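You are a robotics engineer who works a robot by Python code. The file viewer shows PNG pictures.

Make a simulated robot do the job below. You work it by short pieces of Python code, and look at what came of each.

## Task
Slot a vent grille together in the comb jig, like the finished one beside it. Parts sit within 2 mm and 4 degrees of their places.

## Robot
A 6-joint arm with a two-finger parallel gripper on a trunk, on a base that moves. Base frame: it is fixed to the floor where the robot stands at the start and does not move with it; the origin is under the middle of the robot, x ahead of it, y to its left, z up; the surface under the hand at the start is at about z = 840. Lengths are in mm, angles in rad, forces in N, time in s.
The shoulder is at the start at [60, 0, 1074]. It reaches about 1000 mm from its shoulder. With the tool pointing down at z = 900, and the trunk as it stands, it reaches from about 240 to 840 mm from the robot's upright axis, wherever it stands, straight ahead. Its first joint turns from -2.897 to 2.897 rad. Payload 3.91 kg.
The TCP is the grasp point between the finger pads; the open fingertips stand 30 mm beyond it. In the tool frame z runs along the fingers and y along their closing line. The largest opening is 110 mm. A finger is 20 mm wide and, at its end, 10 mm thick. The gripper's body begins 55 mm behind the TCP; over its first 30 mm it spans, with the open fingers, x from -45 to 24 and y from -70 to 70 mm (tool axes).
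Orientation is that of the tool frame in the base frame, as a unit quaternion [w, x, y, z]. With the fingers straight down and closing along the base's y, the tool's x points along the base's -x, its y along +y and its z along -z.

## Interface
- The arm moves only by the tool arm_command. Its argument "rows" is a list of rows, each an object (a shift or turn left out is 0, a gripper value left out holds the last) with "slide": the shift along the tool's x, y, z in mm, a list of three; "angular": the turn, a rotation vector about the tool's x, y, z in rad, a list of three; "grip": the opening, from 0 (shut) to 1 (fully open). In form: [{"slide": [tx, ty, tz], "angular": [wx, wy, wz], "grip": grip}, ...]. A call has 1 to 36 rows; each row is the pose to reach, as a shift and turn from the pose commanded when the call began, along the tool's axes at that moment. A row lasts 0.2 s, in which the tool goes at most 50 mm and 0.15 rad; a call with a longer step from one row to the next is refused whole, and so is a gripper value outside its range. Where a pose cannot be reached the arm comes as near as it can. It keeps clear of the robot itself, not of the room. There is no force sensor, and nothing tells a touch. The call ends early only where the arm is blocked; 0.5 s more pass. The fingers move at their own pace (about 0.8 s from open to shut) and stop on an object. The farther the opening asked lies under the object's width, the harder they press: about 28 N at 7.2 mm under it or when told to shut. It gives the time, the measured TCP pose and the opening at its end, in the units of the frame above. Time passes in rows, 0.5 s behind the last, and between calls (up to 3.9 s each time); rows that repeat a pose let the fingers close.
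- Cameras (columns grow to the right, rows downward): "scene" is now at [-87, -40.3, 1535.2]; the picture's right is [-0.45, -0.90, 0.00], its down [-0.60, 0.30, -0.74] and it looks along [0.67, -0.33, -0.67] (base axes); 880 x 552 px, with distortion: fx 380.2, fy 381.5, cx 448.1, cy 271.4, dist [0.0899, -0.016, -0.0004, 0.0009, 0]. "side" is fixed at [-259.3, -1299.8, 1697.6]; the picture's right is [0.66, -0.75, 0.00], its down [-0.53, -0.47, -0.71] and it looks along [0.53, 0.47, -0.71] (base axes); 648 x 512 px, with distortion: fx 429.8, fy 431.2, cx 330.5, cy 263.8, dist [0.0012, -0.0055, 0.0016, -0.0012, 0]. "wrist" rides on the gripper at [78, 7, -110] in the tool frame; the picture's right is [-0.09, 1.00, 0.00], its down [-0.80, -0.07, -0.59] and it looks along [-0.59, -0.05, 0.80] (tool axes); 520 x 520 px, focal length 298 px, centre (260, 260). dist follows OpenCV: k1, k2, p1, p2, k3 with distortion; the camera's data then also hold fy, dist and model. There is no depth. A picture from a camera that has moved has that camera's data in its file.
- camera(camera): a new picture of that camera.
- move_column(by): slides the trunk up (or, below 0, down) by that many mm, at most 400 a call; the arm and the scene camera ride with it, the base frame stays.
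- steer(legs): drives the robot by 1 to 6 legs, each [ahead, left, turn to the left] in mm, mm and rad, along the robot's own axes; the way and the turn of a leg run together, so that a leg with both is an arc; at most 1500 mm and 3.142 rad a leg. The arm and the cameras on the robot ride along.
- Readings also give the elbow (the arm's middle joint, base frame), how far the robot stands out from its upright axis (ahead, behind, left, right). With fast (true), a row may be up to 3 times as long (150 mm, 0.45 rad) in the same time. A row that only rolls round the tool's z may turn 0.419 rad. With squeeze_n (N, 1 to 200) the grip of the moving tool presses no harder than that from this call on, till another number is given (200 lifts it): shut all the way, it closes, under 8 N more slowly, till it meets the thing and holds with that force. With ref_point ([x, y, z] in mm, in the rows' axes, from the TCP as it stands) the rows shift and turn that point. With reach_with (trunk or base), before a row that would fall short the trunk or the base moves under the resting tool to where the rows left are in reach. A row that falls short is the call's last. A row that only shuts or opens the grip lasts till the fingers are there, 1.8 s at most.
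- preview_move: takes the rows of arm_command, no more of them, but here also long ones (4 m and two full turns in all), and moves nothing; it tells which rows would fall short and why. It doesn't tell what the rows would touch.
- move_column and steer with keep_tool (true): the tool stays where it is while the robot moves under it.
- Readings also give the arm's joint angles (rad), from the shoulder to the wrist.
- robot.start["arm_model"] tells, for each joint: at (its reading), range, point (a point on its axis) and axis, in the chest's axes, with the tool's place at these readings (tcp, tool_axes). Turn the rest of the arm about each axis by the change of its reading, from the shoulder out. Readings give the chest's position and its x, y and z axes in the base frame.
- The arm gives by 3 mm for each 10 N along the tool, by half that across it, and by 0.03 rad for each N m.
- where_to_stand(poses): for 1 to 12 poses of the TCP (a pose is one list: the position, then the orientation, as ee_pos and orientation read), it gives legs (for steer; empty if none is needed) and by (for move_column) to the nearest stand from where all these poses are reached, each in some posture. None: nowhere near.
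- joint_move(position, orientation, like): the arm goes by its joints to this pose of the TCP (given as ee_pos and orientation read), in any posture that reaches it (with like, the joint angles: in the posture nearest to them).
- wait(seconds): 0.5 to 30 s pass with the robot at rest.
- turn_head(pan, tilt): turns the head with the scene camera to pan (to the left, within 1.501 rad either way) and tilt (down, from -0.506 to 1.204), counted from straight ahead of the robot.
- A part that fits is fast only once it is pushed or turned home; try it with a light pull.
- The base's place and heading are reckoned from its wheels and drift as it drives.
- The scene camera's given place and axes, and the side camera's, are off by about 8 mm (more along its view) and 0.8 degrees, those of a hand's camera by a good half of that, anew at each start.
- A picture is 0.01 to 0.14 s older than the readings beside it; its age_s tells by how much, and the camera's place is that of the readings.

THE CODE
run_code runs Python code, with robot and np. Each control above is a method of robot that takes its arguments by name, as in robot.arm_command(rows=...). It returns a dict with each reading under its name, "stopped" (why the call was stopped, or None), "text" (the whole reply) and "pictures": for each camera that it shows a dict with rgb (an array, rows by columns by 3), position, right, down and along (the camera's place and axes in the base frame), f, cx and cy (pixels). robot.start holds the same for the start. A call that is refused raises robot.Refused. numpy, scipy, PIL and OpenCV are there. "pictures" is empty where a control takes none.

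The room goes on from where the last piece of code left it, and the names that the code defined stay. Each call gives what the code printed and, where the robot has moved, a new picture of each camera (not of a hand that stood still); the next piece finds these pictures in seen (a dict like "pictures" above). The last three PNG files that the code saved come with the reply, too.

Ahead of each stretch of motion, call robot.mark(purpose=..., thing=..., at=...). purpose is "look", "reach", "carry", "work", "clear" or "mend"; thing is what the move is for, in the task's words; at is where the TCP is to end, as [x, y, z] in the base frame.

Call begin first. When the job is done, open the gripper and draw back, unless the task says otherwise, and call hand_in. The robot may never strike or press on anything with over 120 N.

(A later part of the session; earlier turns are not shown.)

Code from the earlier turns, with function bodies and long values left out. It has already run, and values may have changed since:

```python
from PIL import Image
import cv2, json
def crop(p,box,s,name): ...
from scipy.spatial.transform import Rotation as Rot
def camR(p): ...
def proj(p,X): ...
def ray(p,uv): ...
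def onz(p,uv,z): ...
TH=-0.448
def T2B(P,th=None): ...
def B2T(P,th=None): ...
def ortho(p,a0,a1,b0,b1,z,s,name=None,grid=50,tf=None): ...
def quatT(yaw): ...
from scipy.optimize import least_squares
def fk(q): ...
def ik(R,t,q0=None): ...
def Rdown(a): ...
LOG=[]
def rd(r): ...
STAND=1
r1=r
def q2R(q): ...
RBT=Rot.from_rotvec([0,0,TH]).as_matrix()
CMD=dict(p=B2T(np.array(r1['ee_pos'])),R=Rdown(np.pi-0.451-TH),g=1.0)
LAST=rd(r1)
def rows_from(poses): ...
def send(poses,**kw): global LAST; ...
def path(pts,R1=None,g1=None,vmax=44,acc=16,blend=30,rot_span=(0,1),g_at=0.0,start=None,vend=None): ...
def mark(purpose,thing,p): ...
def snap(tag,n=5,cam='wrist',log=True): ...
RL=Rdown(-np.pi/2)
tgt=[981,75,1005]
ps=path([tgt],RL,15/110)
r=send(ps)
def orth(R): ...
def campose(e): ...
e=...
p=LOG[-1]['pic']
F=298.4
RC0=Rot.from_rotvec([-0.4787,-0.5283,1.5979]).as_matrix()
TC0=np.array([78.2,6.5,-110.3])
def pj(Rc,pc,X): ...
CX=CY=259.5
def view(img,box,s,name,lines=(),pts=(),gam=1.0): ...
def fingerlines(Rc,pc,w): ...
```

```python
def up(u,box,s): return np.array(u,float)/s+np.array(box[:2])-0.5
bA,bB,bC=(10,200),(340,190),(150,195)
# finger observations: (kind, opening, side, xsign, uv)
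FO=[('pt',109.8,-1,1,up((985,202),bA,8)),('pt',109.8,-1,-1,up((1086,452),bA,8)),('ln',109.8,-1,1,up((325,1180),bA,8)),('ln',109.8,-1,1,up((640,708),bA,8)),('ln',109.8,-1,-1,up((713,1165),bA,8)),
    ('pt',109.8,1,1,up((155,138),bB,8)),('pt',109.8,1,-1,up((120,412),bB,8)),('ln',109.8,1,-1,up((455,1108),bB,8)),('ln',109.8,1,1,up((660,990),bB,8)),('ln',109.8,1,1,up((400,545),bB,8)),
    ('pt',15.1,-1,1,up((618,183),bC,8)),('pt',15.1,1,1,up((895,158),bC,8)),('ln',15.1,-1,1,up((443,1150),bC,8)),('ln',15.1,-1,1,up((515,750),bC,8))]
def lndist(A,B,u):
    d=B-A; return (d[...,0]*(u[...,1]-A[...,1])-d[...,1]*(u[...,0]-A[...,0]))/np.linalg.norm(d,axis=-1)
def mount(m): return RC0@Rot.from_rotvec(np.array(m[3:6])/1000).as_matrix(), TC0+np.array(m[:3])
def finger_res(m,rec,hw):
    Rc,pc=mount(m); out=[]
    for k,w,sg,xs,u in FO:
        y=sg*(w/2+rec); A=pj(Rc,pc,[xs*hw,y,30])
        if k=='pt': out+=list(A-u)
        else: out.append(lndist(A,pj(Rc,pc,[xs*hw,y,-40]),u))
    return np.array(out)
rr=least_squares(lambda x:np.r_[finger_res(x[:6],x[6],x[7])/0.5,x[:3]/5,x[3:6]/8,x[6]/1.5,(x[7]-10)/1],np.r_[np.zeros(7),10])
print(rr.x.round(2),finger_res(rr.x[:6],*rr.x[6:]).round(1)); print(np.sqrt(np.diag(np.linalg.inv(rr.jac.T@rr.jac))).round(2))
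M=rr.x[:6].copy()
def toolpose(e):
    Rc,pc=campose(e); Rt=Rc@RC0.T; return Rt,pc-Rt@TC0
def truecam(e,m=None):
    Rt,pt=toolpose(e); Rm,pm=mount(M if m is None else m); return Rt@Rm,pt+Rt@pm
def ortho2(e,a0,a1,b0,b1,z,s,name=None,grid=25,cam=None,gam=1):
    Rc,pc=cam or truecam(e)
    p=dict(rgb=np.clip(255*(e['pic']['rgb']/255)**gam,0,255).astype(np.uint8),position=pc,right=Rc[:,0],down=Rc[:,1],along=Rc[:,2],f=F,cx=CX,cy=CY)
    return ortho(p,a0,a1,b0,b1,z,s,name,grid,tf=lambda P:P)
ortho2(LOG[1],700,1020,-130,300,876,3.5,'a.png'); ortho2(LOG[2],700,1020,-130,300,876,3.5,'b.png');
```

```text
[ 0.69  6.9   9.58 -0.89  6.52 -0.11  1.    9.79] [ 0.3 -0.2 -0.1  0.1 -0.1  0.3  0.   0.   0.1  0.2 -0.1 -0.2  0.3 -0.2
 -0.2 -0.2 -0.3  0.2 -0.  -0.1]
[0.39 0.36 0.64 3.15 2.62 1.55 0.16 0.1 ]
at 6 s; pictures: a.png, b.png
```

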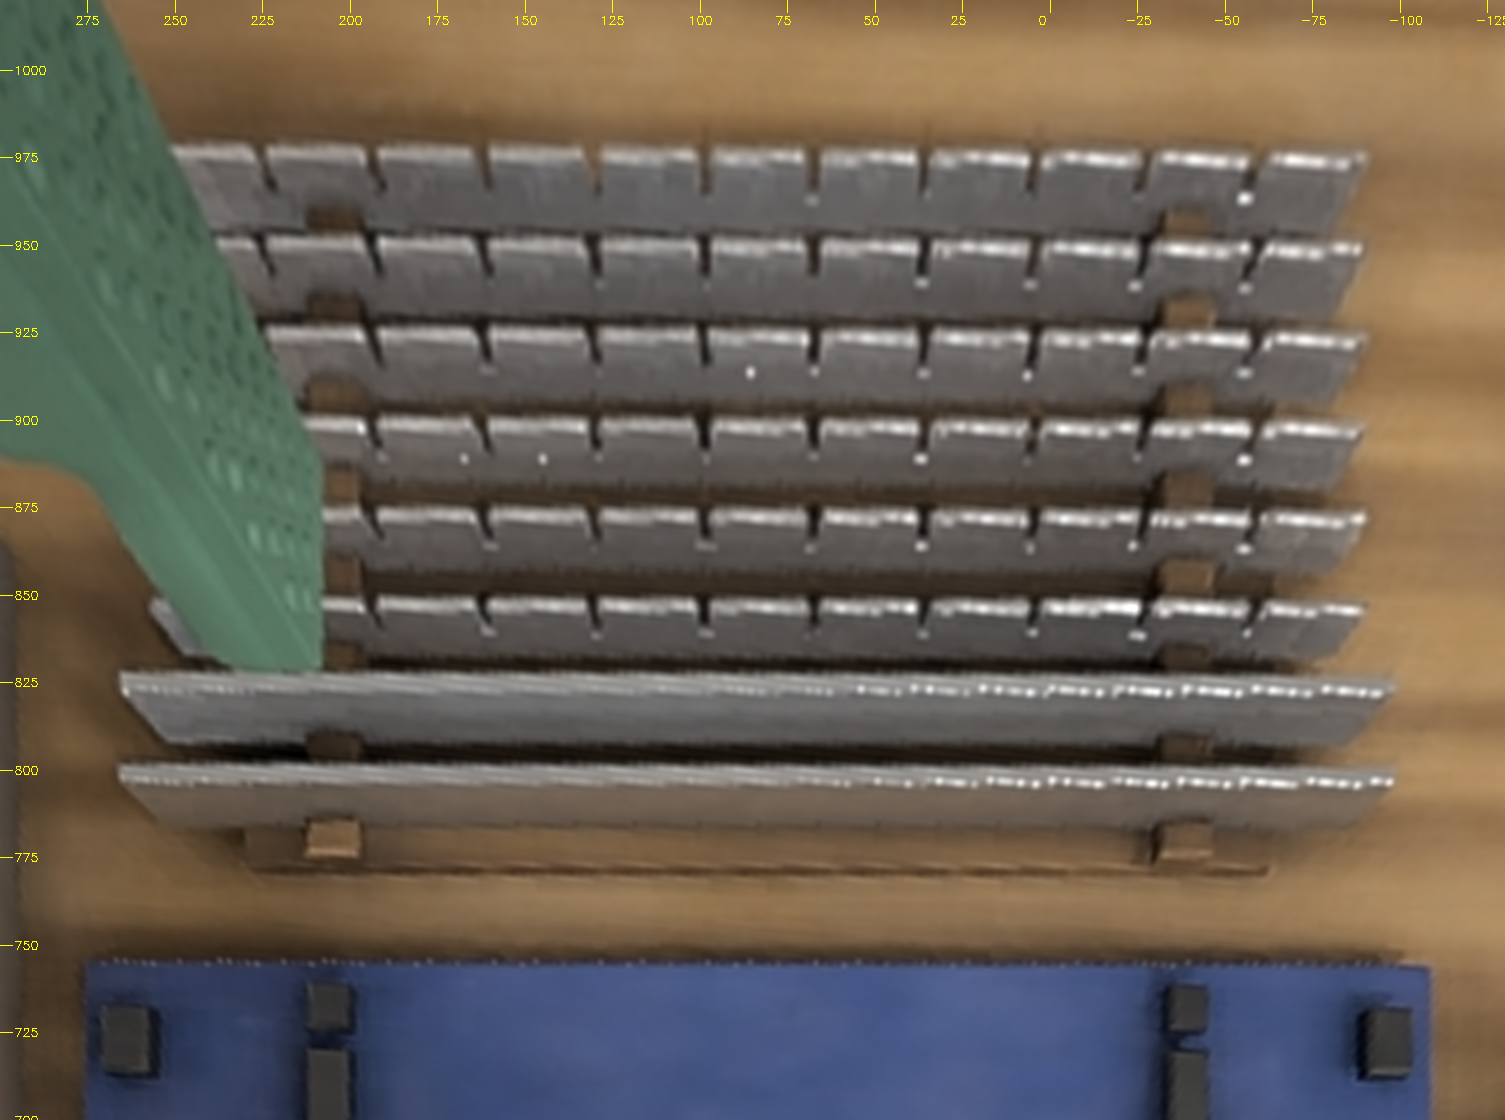

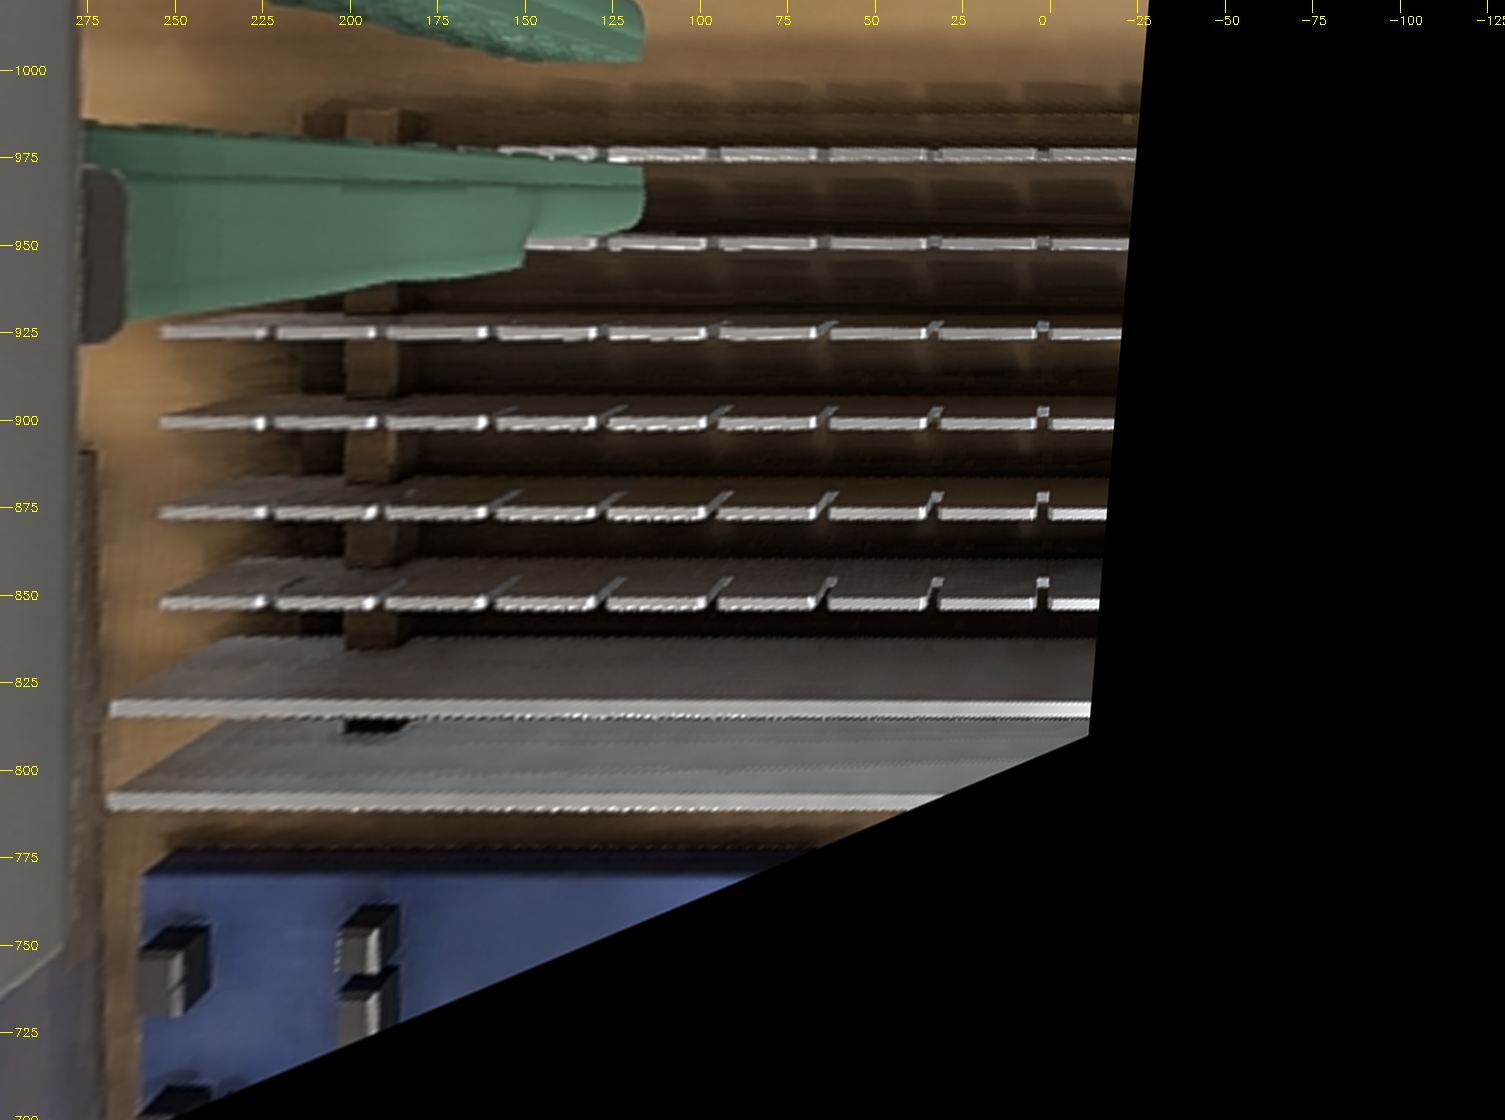

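```python
def terr(e,pr=True):
    Rt,pt=toolpose(e); dp=pt-e['cmd']['p']; dr=1000*Rot.from_matrix(Rt@e['cmd']['R'].T).as_rotvec()
    if pr: print(e['tag'],'tool',pt.round(2),'- cmd',dp.round(2),'rot',dr.round(1))
    return dp,dr
terr(LOG[2]); print(toolpose(LOG[1])[1], 1000*Rot.from_matrix(toolpose(LOG[1])[0]@Rdown(np.pi-0.003).T).as_rotvec())
tgt=[978,81.5,925]
mark('reach','long slat 1',tgt)
r=send(path([tgt]))
e=snap('rack lo'); terr(e); print(LAST['joint angles'])
ortho2(e,850,1020,-20,270,876,5,'a.png');
```

```text
rack hi tool [ 978.73   74.12 1005.5 ] - cmd [-2.27 -0.88  0.5 ] rot [-3.3  8.3  3. ]
[ 695.25336642   63.67035717 1177.21769125] [2.29622473 2.14313872 1.95933093]
t 7.0 cmd [978.   81.5 925. ] err [-0.7 -1.5 -2. ] rot [-2.  8.  2.] grip 15.3 stopped None
rack lo tool [975.88  80.52 925.52] - cmd [-2.12 -0.98  0.52] rot [-2.8  9.1  3.4]
[-0.232, 1.229, 0.0, 0.581, -0.002, 1.337, -1.344]
at 7 s; pictures: scene, wrist, side, a.png
```

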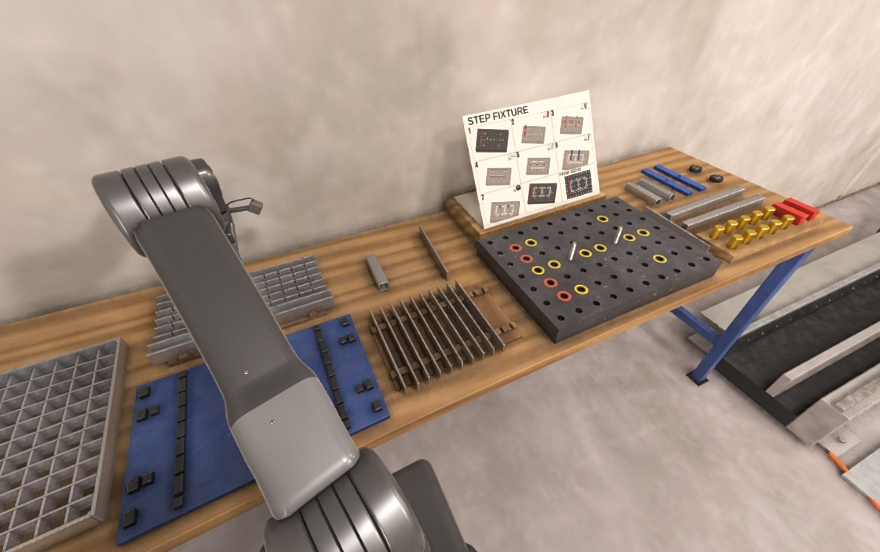

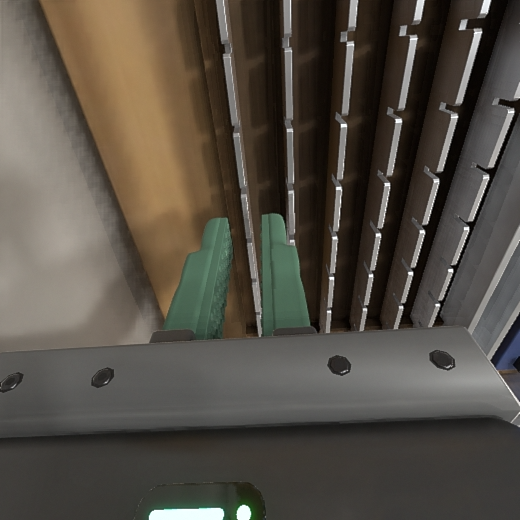

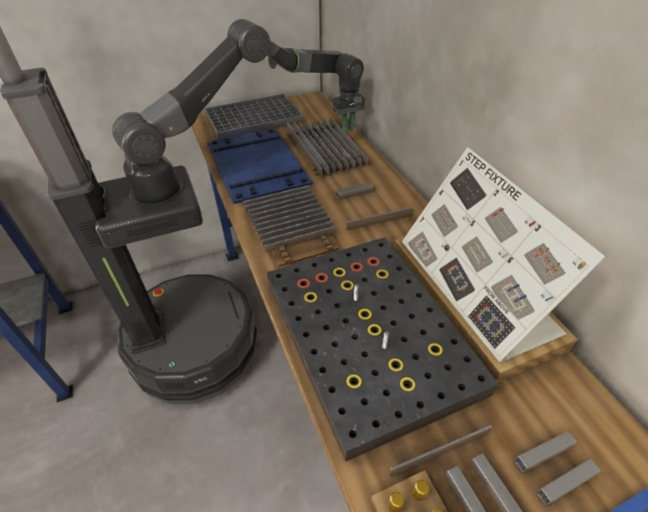

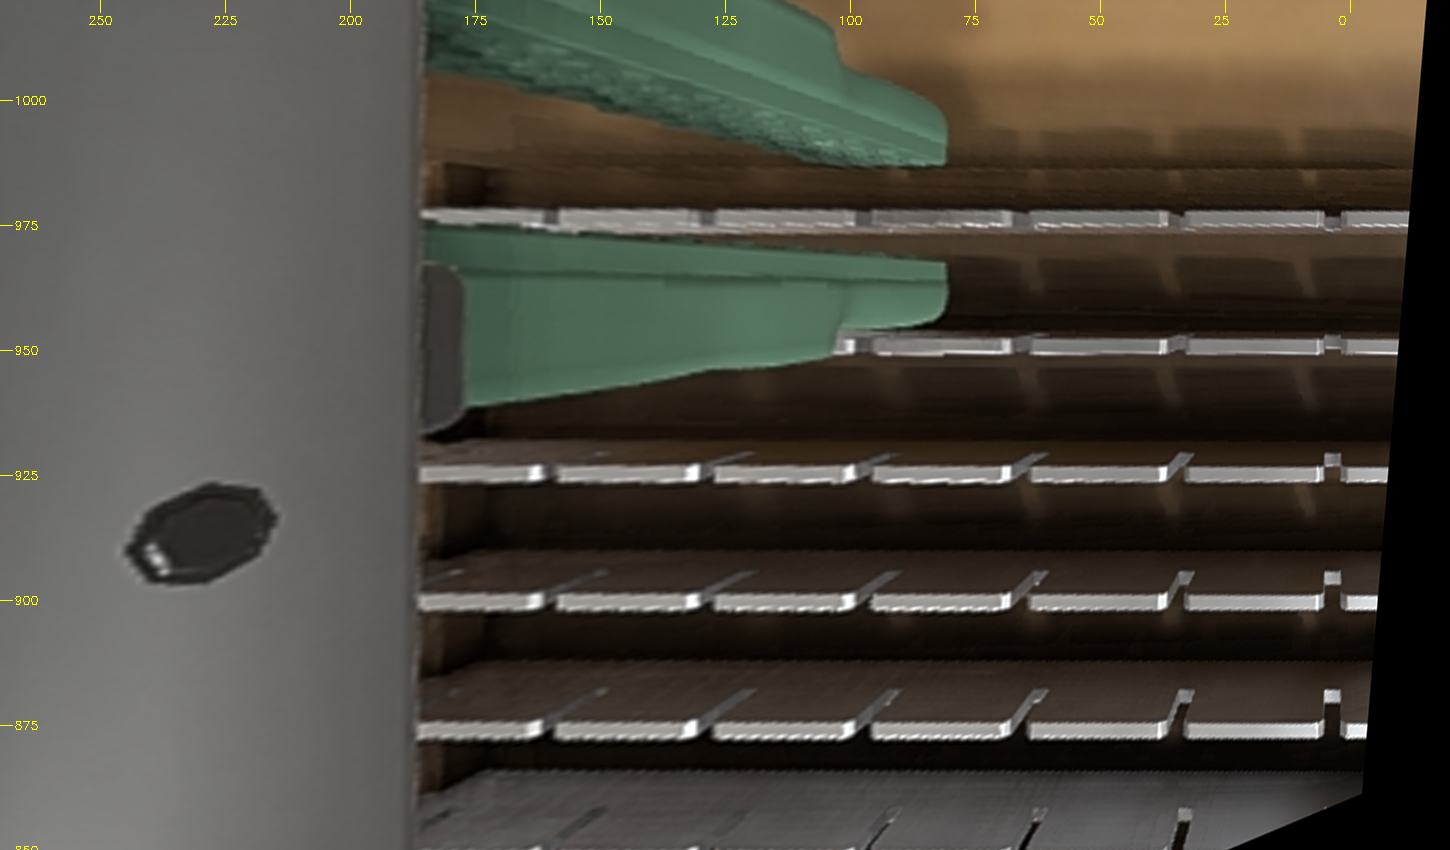

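```python
def chroma(im):
    im=np.asarray(im,np.float32); return (im[...,2]-im[...,0])/(im[...,2]+im[...,0]+6)
c=chroma(LOG[1]['pic']['f32'])
a=view(LOG[1]['pic']['f32'],(100,60,200,180),7,None,gam=.7); b=view(np.repeat(((c+.3)*300)[...,None],3,2).clip(0,255),(100,60,200,180),7,None)
Image.fromarray(np.hstack([a,b])).save('a.png')
view(LOG[2]['pic']['f32'],(440,230,520,330),12,'b.png',gam=.7)
view(LOG[3]['pic']['f32'],(380,0,520,140),10,'c.png',gam=.7);
```

```text
at 7 s; pictures: a.png, b.png, c.png
```

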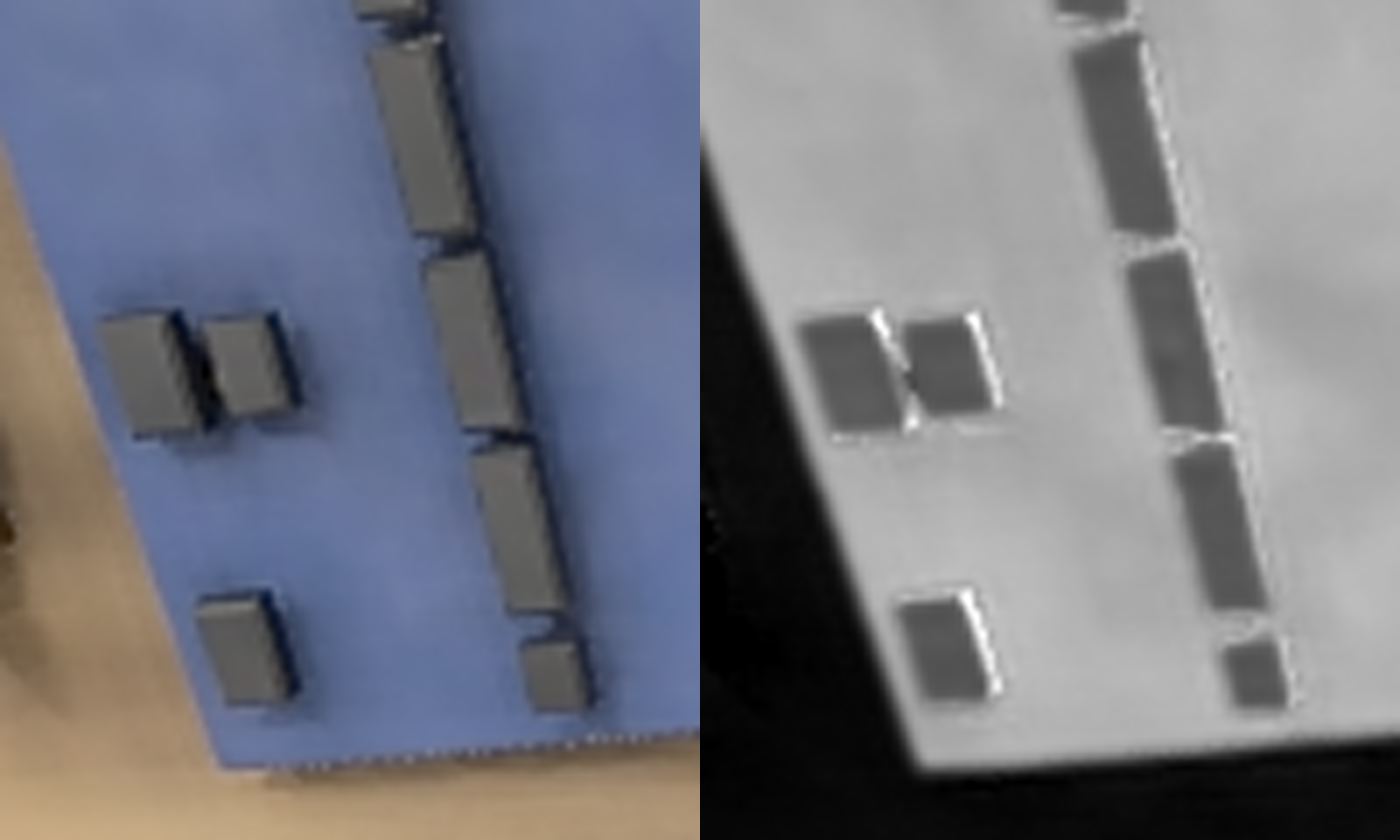

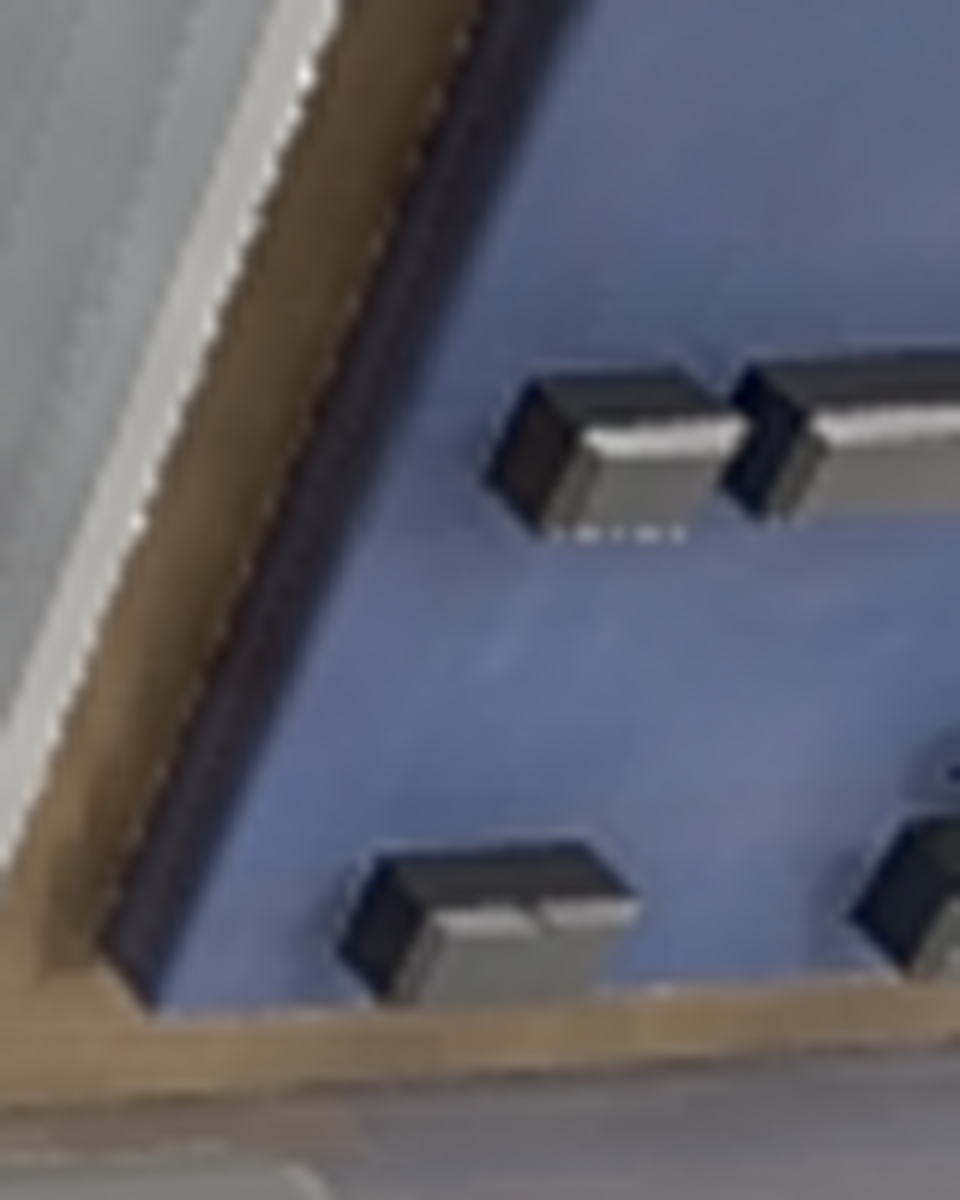

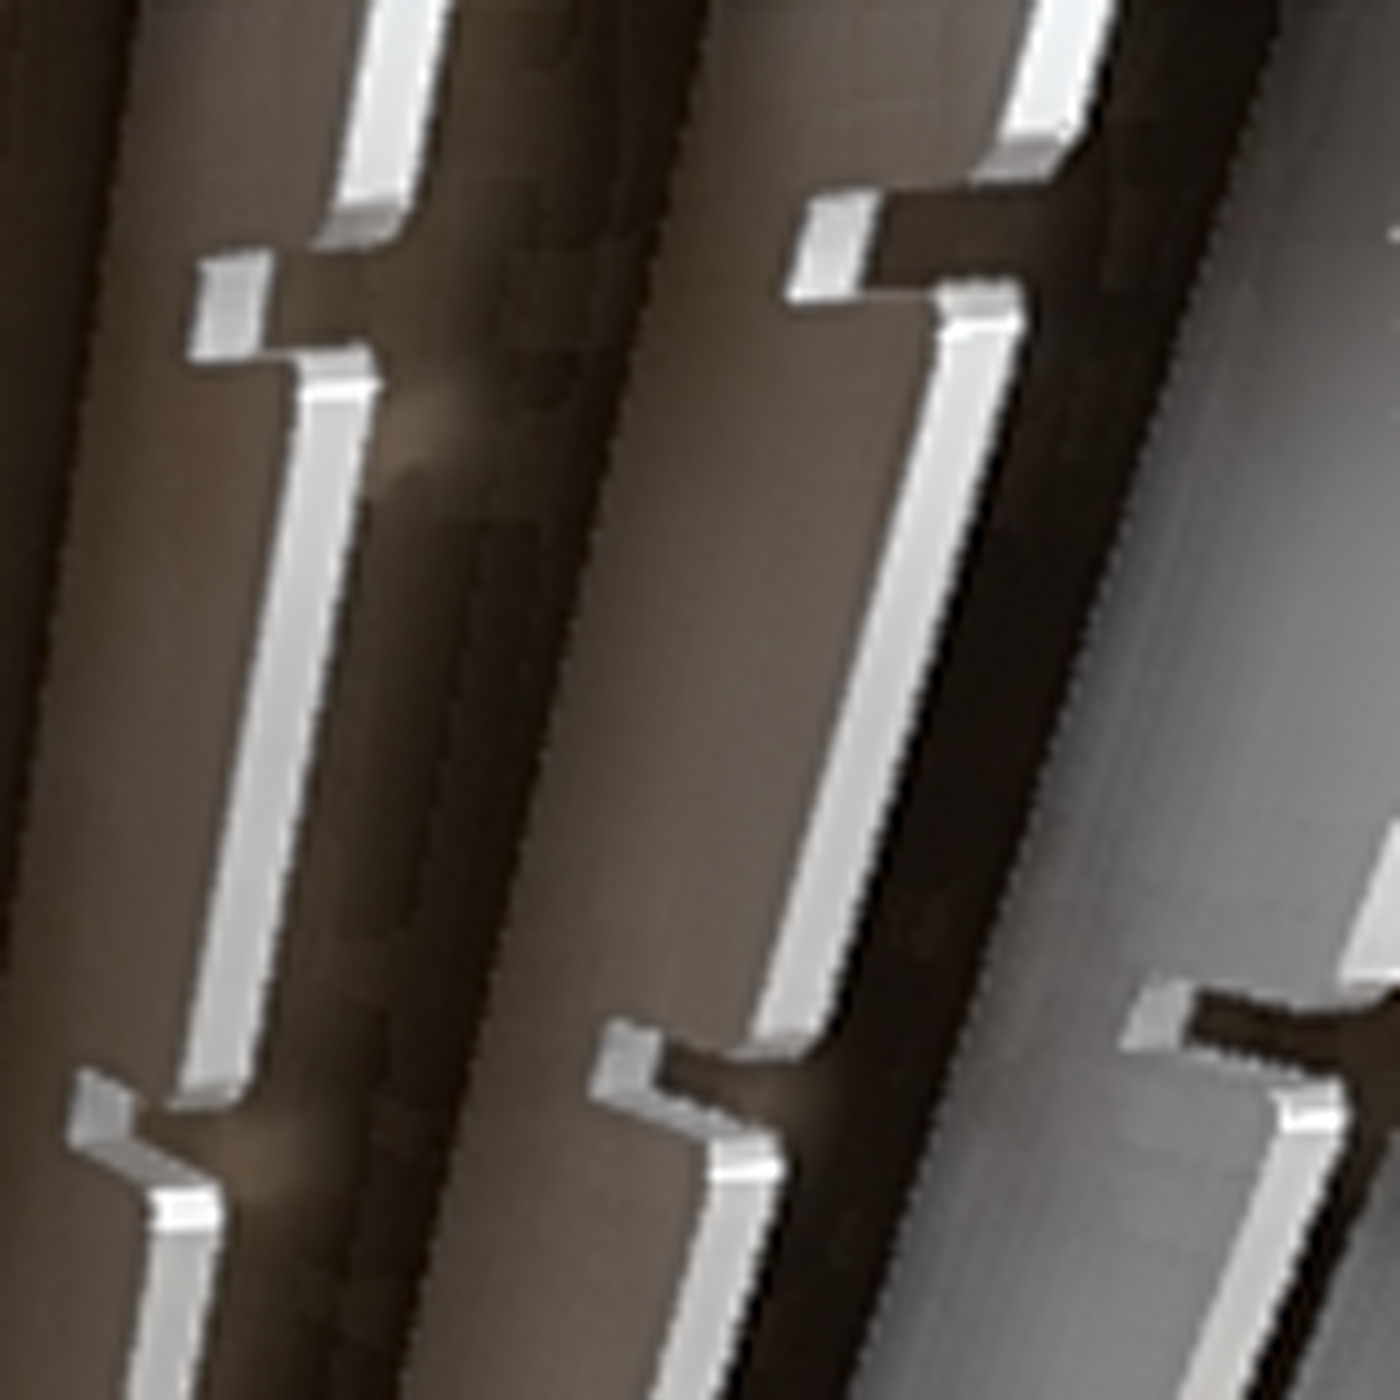

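```python
from scipy import ndimage as ndi
def smp(img,uv): return ndi.map_coordinates(img,[uv[...,1],uv[...,0]],order=1,mode='nearest')
def gray(e):
    if 'g' not in e: e['g']=np.asarray(e['pic'].get('f32',e['pic']['rgb']),np.float32).mean(2)
    return e['g']
def chrom(e):
    if 'c' not in e: e['c']=chroma(cv2.GaussianBlur(np.asarray(e['pic'].get('f32',e['pic']['rgb']),np.float32),(0,0),.5))
    return e['c']
def freemask(e):
    if 'm' not in e:
        im=cv2.GaussianBlur(np.asarray(e['pic']['rgb'],np.float32),(0,0),1)
        gr=(im[...,1]>1.15*im[...,0]+3)&(im[...,1]>1.05*im[...,2]); gr[:195]=False
        m=ndi.binary_dilation(ndi.binary_opening(gr,iterations=1),iterations=4)
        yy,xx=np.mgrid[:520,:520]; m|=yy>(352-xx*0.0545-13); m|=(xx<2)|(xx>517)|(yy<2)
        e['m']=~m
    return e['m']
def okpx(e,uv):
    uv=np.asarray(uv); ins=(uv[...,0]>1)&(uv[...,0]<518)&(uv[...,1]>1)&(uv[...,1]<518)
    i=np.clip(np.nan_to_num(uv).round(),0,519).astype(int); return ins&freemask(e)[i[...,1],i[...,0]]
def edge(e,cam,X,nrm,tan,rng,half,img=None,minc=8):
    """strongest bright->dark step along nrm (3D) near X. returns (uv, image normal, offset in mm) or None"""
    Rc,pc=cam; X=np.asarray(X,float)
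    if ((X-pc)@Rc)[2]<30: return None
    u0=pj(Rc,pc,X); tu=pj(Rc,pc,X+tan)-u0; nu=pj(Rc,pc,X+nrm)-u0
    n2=np.array([-tu[1],tu[0]])/np.linalg.norm(tu); sc_=n2@nu
    if sc_<0: n2,sc_=-n2,-sc_
    st=0.2/sc_; k=int(np.ceil(rng/st))+6
    s=np.arange(-k,k+1)*st; t=np.linspace(-half,half,max(3,int(2*half*np.linalg.norm(tu))+1))
    uv=pj(Rc,pc,X+s[:,None,None]*nrm+t[None,:,None]*tan)
    if not okpx(e,uv[[0,k,-1]]).all(): return None
    pr=smp(gray(e) if img is None else img,uv).mean(1)
    d=-ndi.gaussian_filter1d(pr,2.5,order=1,mode='nearest')*5
    i=6+np.argmax(d[6:-6])
    if d[i]<minc or d[i]<d[i-1] or d[i]<d[i+1]: return None
    o=s[i]+st*0.5*(d[i-1]-d[i+1])/(d[i-1]-2*d[i]+d[i+1]-1e-9)
    return pj(Rc,pc,X+o*nrm),n2,o
def blob(e,cam,X,ha,hb):
    Rc,pc=cam; s=4; X=np.asarray(X,float)
    if ((X-pc)@Rc)[2]<30: return None
    A,B=np.meshgrid(np.arange(-(ha+5)*s,(ha+5)*s+1)/s,np.arange(-(hb+5)*s,(hb+5)*s+1)/s,indexing='ij')
    uv=pj(Rc,pc,X+np.stack([A,B,0*A],-1))
    if not okpx(e,uv[8:-8,8:-8]).all(): return None
    c=smp(chrom(e),uv); c0=np.median(c[(abs(A)<ha/2)&(abs(B)<hb/2)]); c1=np.percentile(c,80)
    if c1-c0<.12: return None
    lab,n=ndi.label(ndi.binary_opening(c<(c0+c1)/2,iterations=3)); l=lab[lab.shape[0]//2,lab.shape[1]//2]
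    if l==0: return None
    m=lab==l
    if m[0].any() or m[-1].any() or m[:,0].any() or m[:,-1].any(): return None
    return pj(Rc,pc,X+[A[m].mean(),B[m].mean(),0]),A[m].std()*3**.5,B[m].std()*3**.5,np.array([A[m].mean(),B[m].mean()])
EA,EB,EZ=np.eye(3)
def Rz(a): return np.array([[np.cos(a),-np.sin(a),0],[np.sin(a),np.cos(a),0],[0,0,1]])
# rack observations, in rack-local units (index, tooth) so that the pitches stay free
P=dict(ra=848.,rb=81.5,rz=876.,ryaw=0.,rp=25.6,p=31.5,ht=1.6,ho=3.1)
def rackX(P,k,j,sa,sb):
    k,j,sa,sb=map(np.asarray,(k,j,sa,sb))
    return np.stack([k*P['rp']+sa*P['ht'],j*P['p']+sb*P['ho'],0.*k],-1)@Rz(P['ryaw']/1000).T+[P['ra'],P['rb'],P['rz']]
def meas_rack(e,cam,ks=range(6),rng=1.5):
    O=[]
    for k in ks:
        for j in np.arange(-5,6):
            for sa in(-1,1):
                m=edge(e,cam,rackX(P,k,j,sa,0),sa*EA,EB,rng,8)
                if m: O.append((k,j,sa,0,*m[0],*m[1]))
        for j in np.arange(-4.5,5):
            X=rackX(P,k,j,0,0); d=X[1]-cam[1][1]; ang=np.degrees(np.arctan2(d,cam[1][2]-X[2]))
            for sb in(-1,1):
                if -sb*ang>22 :
                    m=edge(e,cam,rackX(P,k,j,0,sb),-sb*EB,EA,rng+1,.7)
                    if m: O.append((k,j,0,sb,*m[0],*m[1]))
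    return np.array(O).reshape(-1,8)
for i in(1,2,3):
    O=meas_rack(LOG[i],truecam(LOG[i])); print(i,len(O),(O[:,3]!=0).sum())
ortho2(LOG[1],560,770,-130,300,858,3.5,'a.png',grid=10); ortho2(LOG[0],460,770,120,330,858,4,'b.png',grid=10);
```

```text
1 100 0
2 101 22
3 71 21
at 7 s; pictures: a.png, b.png
```

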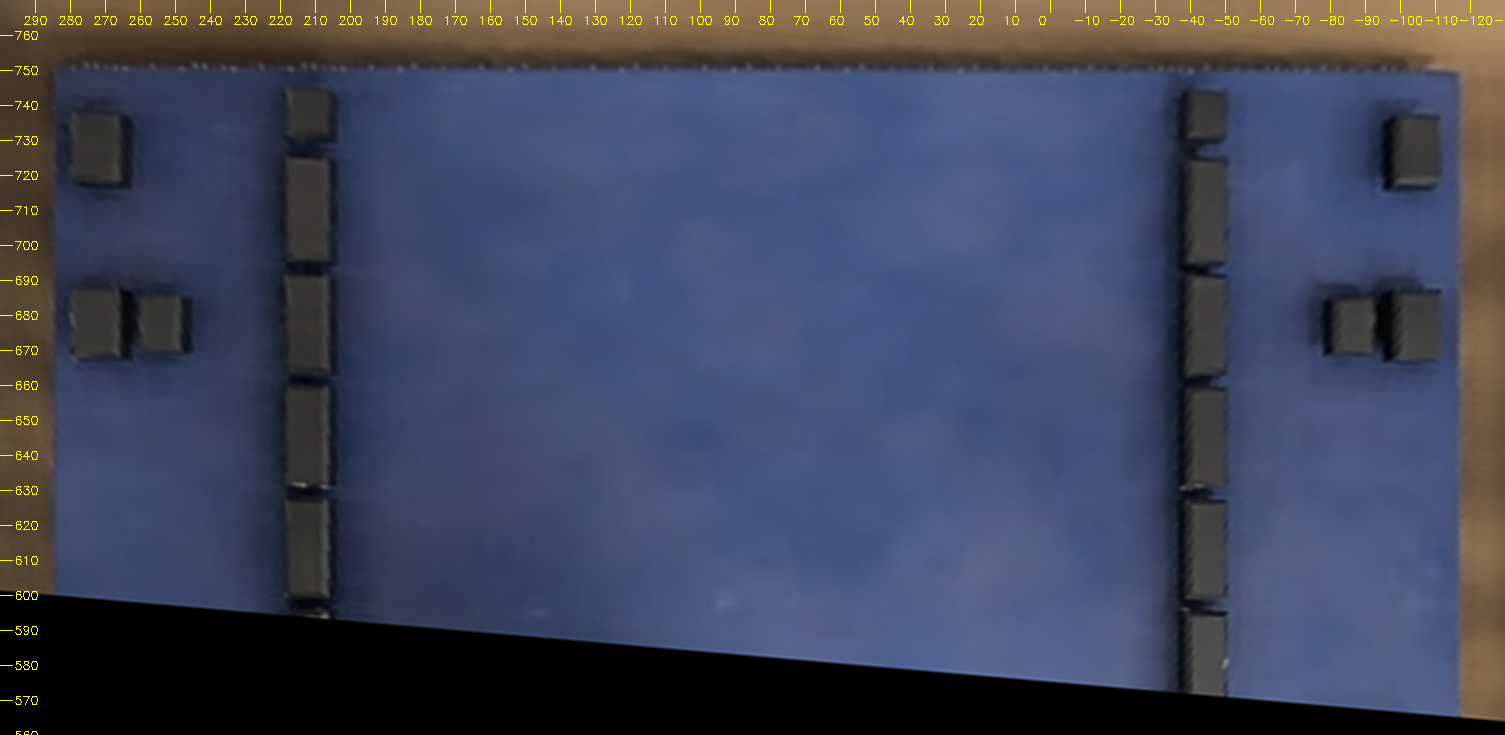

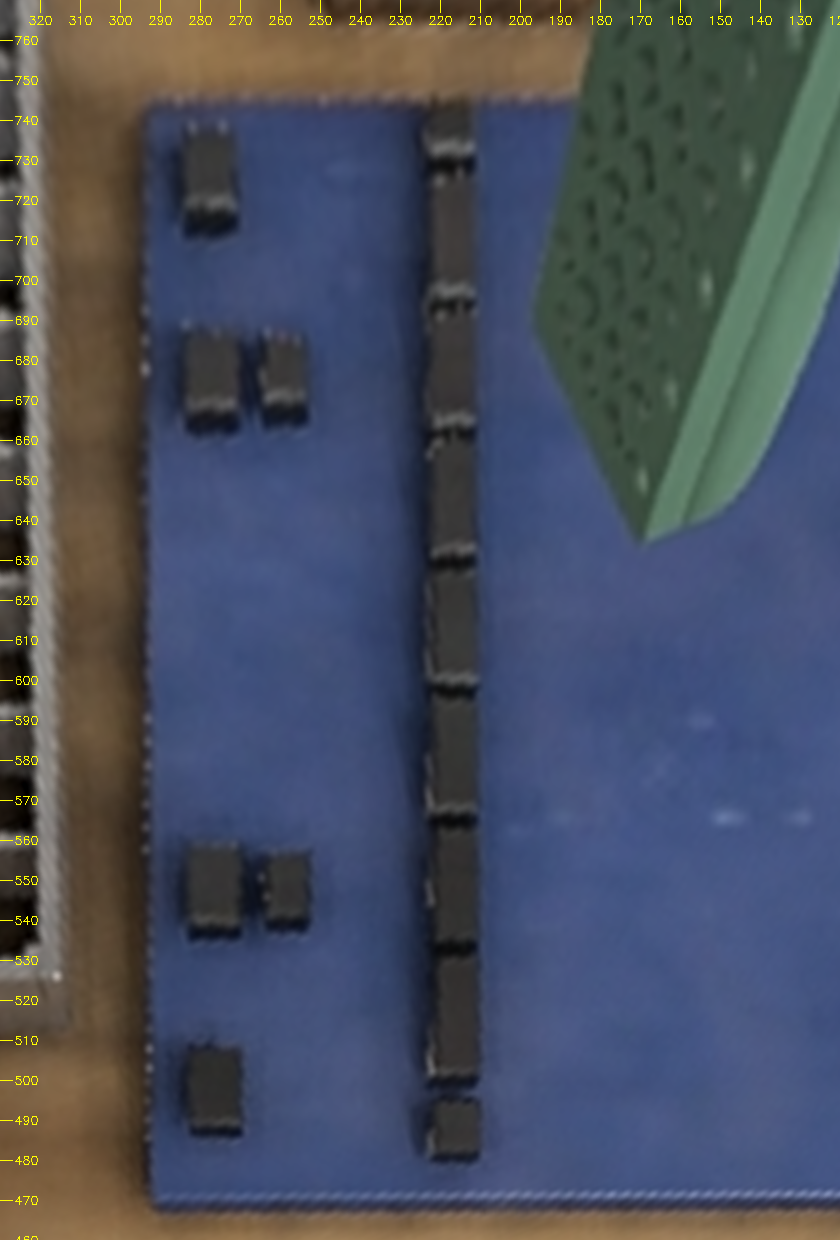

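```python
P.update(ja=613.,jb=84.,jz=858.,jyaw=0.,cb=128.,t3=97.,t4=124.3,sa=114.,sb=187.,ea=64.,eb=170.,pz=850.,pa=141.,pb=204.,ho1=2.3)
P.update({'m%d'%i:M[i] for i in range(6)}); P.update(rec=1.,hw=9.8,s0a=0.,s0b=5.,s0y=0.,F=298.4)
def getM(P): return np.array([P['m%d'%i] for i in range(6)])
def jigW(P,L): return np.asarray(L,float)@Rz(P['jyaw']/1000).T+[P['ja'],P['jb'],0]
def jigblobs(P):
    L=[];H=[]
    for s in(-1,1):
        for k in range(-4,5):
            a={3:P['t3'],4:P['t4']}.get(abs(k),abs(k)*P['p'])*np.sign(k); L.append([a,s*P['cb'],P['jz']]); H.append([7 if abs(k)==4 else 14,6])
        for t in(-1,1):
            L+=[[t*P['sa'],s*P['sb'],P['jz']],[t*P['ea'],s*P['sb'],P['jz']],[t*P['ea'],s*P['eb'],P['jz']]]; H+=[[10,7],[10,7],[8,6]]
    return jigW(P,L),np.array(H,float)
def plateX(P,side,t):
    side=np.asarray(side).astype(int); t=np.asarray(t,float)
    a=np.choose(side,[P['pa']+0*t,-P['pa']+0*t,t,t]); b=np.choose(side,[t,t,P['pb']+0*t,-P['pb']+0*t])
    return jigW(P,np.stack([a,b,0*t+P['pz']],-1))
def meas_jig(e,cam,rng=2,skip=None):
    X,H=jigblobs(P); B=[]; E=[]
    for i in range(len(X)):
        m=blob(e,cam,X[i],*H[i])
        if m and np.abs(m[3]).max()<rng+1 and abs(m[1]-H[i][0])<2.5 and abs(m[2]-H[i][1])<2.5: B.append((i,*m[0]))
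    for side,(n,tn,h) in enumerate([(EA,EB,190),(-EA,EB,190),(EB,EA,130),(-EB,EA,130)]):
        for t in np.arange(-h,h+1,20):
            Xp=plateX(P,side,t)
            if (Xp-cam[1])@n<5: continue     # silhouette edges only
            m=edge(e,cam,Xp,n,tn,rng,6,img=chrom(e),minc=.08)
            if m: E.append((side,t,*m[0],*m[1]))
    return np.array(B).reshape(-1,3),np.array(E).reshape(-1,6)
def meas_slots_lat(e,cam):
    O=[]
    for k in range(6):
        for j in np.arange(-4.5,5):
            ms=[edge(e,cam,rackX(P,k,j,0,0)+sb*2.3*EB,-sb*EB,EA,2.2,.7) for sb in(-1,1)]
            if all(ms): O.append((k,j,0,0,*(ms[0][0]+ms[1][0])/2,*ms[0][1]))
    return np.array(O).reshape(-1,8)
def camP(P,i):
    e=LOG[i]
    if 'tp' not in e: e['tp']=toolpose(e)
    Rt,pt=e['tp']
    if 'v%d_0'%i in P:
        v=np.array([P['v%d_%d'%(i,j)] for j in range(6)]); Rt=Rot.from_rotvec(v[3:]/1000).as_matrix()@Rt; pt=pt+v[:3]
    if e['stand']==0:
        Z=Rz(P['s0y']/1000); c=np.array([613,84,0]); Rt=Z@Rt; pt=Z@(pt-c)+c-[P['s0a'],P['s0b'],0]
    Rm,pm=mount(getM(P)); return Rt@Rm,pt+Rt@pm
OBS={}
def resid(P,split=False):
    global F
    F=P['F']; out={'fing':finger_res(getM(P),P['rec'],P['hw'])/0.4}
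    XB=jigblobs(P)[0]
    for i,o in OBS.items():
        Rc,pc=camP(P,i)
        if len(o.get('rack',[])):
            O=o['rack']; out['rack%d'%i]=((pj(Rc,pc,rackX(P,*O[:,:4].T))-O[:,4:6])*O[:,6:8]).sum(1)/0.4
        if len(o.get('blob',[])):
            O=o['blob']; out['blob%d'%i]=(pj(Rc,pc,XB[O[:,0].astype(int)])-O[:,1:3]).ravel()/0.4
        if len(o.get('plate',[])):
            O=o['plate']; out['plate%d'%i]=((pj(Rc,pc,plateX(P,O[:,0],O[:,1]))-O[:,2:4])*O[:,4:6]).sum(1)/0.5
    return out if split else np.concatenate(list(out.values()))
def solve(free,prior={},pr=True,fun=None):
    fun=fun or resid
    free=list(free)
    def f(x):
        Q=dict(P); Q.update(zip(free,x)); r=fun(Q); r=np.sign(r)*np.sqrt(2*2.0*(np.sqrt(1+r*r/2.0)-1))
        return np.r_[r,[(Q[k]-m)/s for k,(m,s) in prior.items() if k in free]]
    rr=least_squares(f,[P[k] for k in free],diff_step=None,x_scale='jac'); P.update(zip(free,rr.x))
    sd_=np.sqrt(np.diag(np.linalg.pinv(rr.jac.T@rr.jac)))
    if pr: print(', '.join('%s %.2f±%.2f'%(k,P[k],s) for k,s in zip(free,sd_)))
    return dict(zip(free,sd_))
def report(): print({k:(len(v),round(float(np.sqrt(np.mean((v*.4)**2))),2)) for k,v in resid(P,True).items()})
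MPRI={'m0':(0,6),'m1':(0,6),'m2':(0,8),'m3':(0,10),'m4':(0,10),'m5':(0,10),'rec':(1,1),'hw':(10,1),'pz':(850,5),'pa':(141,3),'s0a':(0,10),'s0b':(0,10),'s0y':(0,10)}
FREE='ra rb rz ryaw rp p ht ho ja jb jz jyaw cb t3 t4 sa sb ea eb pz pa pb m0 m1 m2 m3 m4 m5 rec hw s0a s0b s0y'.split()
for it in range(4):
    for i in range(4):
        cam=camP(P,i); o={}
        if i>0: o['rack']=meas_rack(LOG[i],cam,rng=1.5)
        if i==1: o['rack']=np.r_[o['rack'],meas_slots_lat(LOG[i],cam)]
        o['blob'],o['plate']=meas_jig(LOG[i],cam,3 if it<2 else 1.5); OBS[i]=o
    solve(FREE,MPRI,it==3); report()
```

```text
{'fing': (20, 0.34), 'blob0': (14, 0.17), 'plate0': (23, 0.14), 'rack1': (147, 0.2), 'blob1': (26, 0.14), 'plate1': (36, 0.12), 'rack2': (101, 0.32), 'rack3': (71, 0.29)}
{'fing': (20, 0.34), 'blob0': (14, 0.17), 'plate0': (24, 0.16), 'rack1': (168, 0.19), 'blob1': (26, 0.14), 'plate1': (36, 0.13), 'rack2': (100, 0.3), 'rack3': (70, 0.29)}
{'fing': (20, 0.34), 'blob0': (14, 0.17), 'plate0': (24, 0.16), 'rack1': (168, 0.19), 'blob1': (26, 0.14), 'plate1': (36, 0.13), 'rack2': (100, 0.3), 'rack3': (70, 0.29)}
ra 848.18±0.17, rb 81.21±0.32, rz 874.82±0.32, ryaw -4.38±1.69, rp 25.69±0.03, p 31.62±0.03, ht 1.67±0.02, ho 0.70±0.55, ja 613.63±0.28, jb 82.25±0.29, jz 864.12±2.29, jyaw -4.80±1.77, cb 126.06±0.71, t3 95.46±0.54, t4 122.63±0.67, sa 112.93±0.61, sb 185.07±1.04, ea 63.56±0.38, eb 167.42±0.98, pz 855.06±2.25, pa 139.26±0.67, pb 202.10±1.09, m0 0.57±0.23, m1 7.63±0.17, m2 10.31±0.33, m3 -2.96±0.54, m4 0.68±1.09, m5 -0.10±1.30, rec 0.87±0.12, hw 9.76±0.08, s0a -3.35±1.48, s0b 7.94±1.14, s0y -7.74±1.74
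{'fing': (20, 0.34), 'blob0': (14, 0.17), 'plate0': (24, 0.16), 'rack1': (168, 0.19), 'blob1': (26, 0.14), 'plate1': (36, 0.13), 'rack2': (100, 0.3), 'rack3': (70, 0.29)}
at 7 s; pictures: none, as the robot has not moved
```

```python
M=getM(P)
for i,nm in((2,'a.png'),(3,'b.png')):
    cam=camP(P,i); O=OBS[i]['rack']; 
    print(i,O[O[:,3]!=0][:,:2].T, resid(P,True)['rack%d'%i][O[:,3]!=0].round(1))
    L=[]
    for k in range(6):
        for j in np.arange(-4.5,5):
            X=rackX(P,k,j,0,0); L.append((pj(*cam,X-3*EA),pj(*cam,X+3*EA)))
    view(LOG[i]['pic']['f32'],(280,0,500,260),5,nm,L,O[O[:,3]!=0][:,4:6])
```

```text
2 [[0.  0.  0.  0.  0.  1.  1.  1.  1.  1.  2.  2.  2.  2.  2.  3.  3.  3.
  3.  3.  4.  5. ]
 [0.5 1.5 2.5 3.5 4.5 0.5 1.5 2.5 3.5 4.5 0.5 1.5 2.5 3.5 4.5 0.5 1.5 2.5
  3.5 4.5 0.5 0.5]] [1.6 1.  0.9 0.7 1.4 1.3 1.2 1.1 0.4 0.7 1.7 2.  0.8 0.8 0.4 2.4 2.4 1.1
 0.7 0.7 1.4 2.9]
3 [[ 0.   0.   0.   0.   1.   1.   1.   1.   2.   2.   2.   2.   3.   3.
   3.   3.   4.   4.   5.   5.   5. ]
 [-0.5  0.5  1.5  2.5 -0.5  0.5  1.5  2.5 -0.5  0.5  1.5  2.5 -0.5  0.5
   1.5  2.5 -0.5  0.5 -0.5  0.5  1.5]] [-1.4 -0.5 -1.1 -0.4 -0.5 -1.1 -0.8 -1.  -0.9 -1.5 -0.5 -0.4 -0.1 -0.3
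 -0.8 -0.2  0.1 -1.1 -0.7 -2.  -1.4]
at 7 s; pictures: a.png, b.png
```

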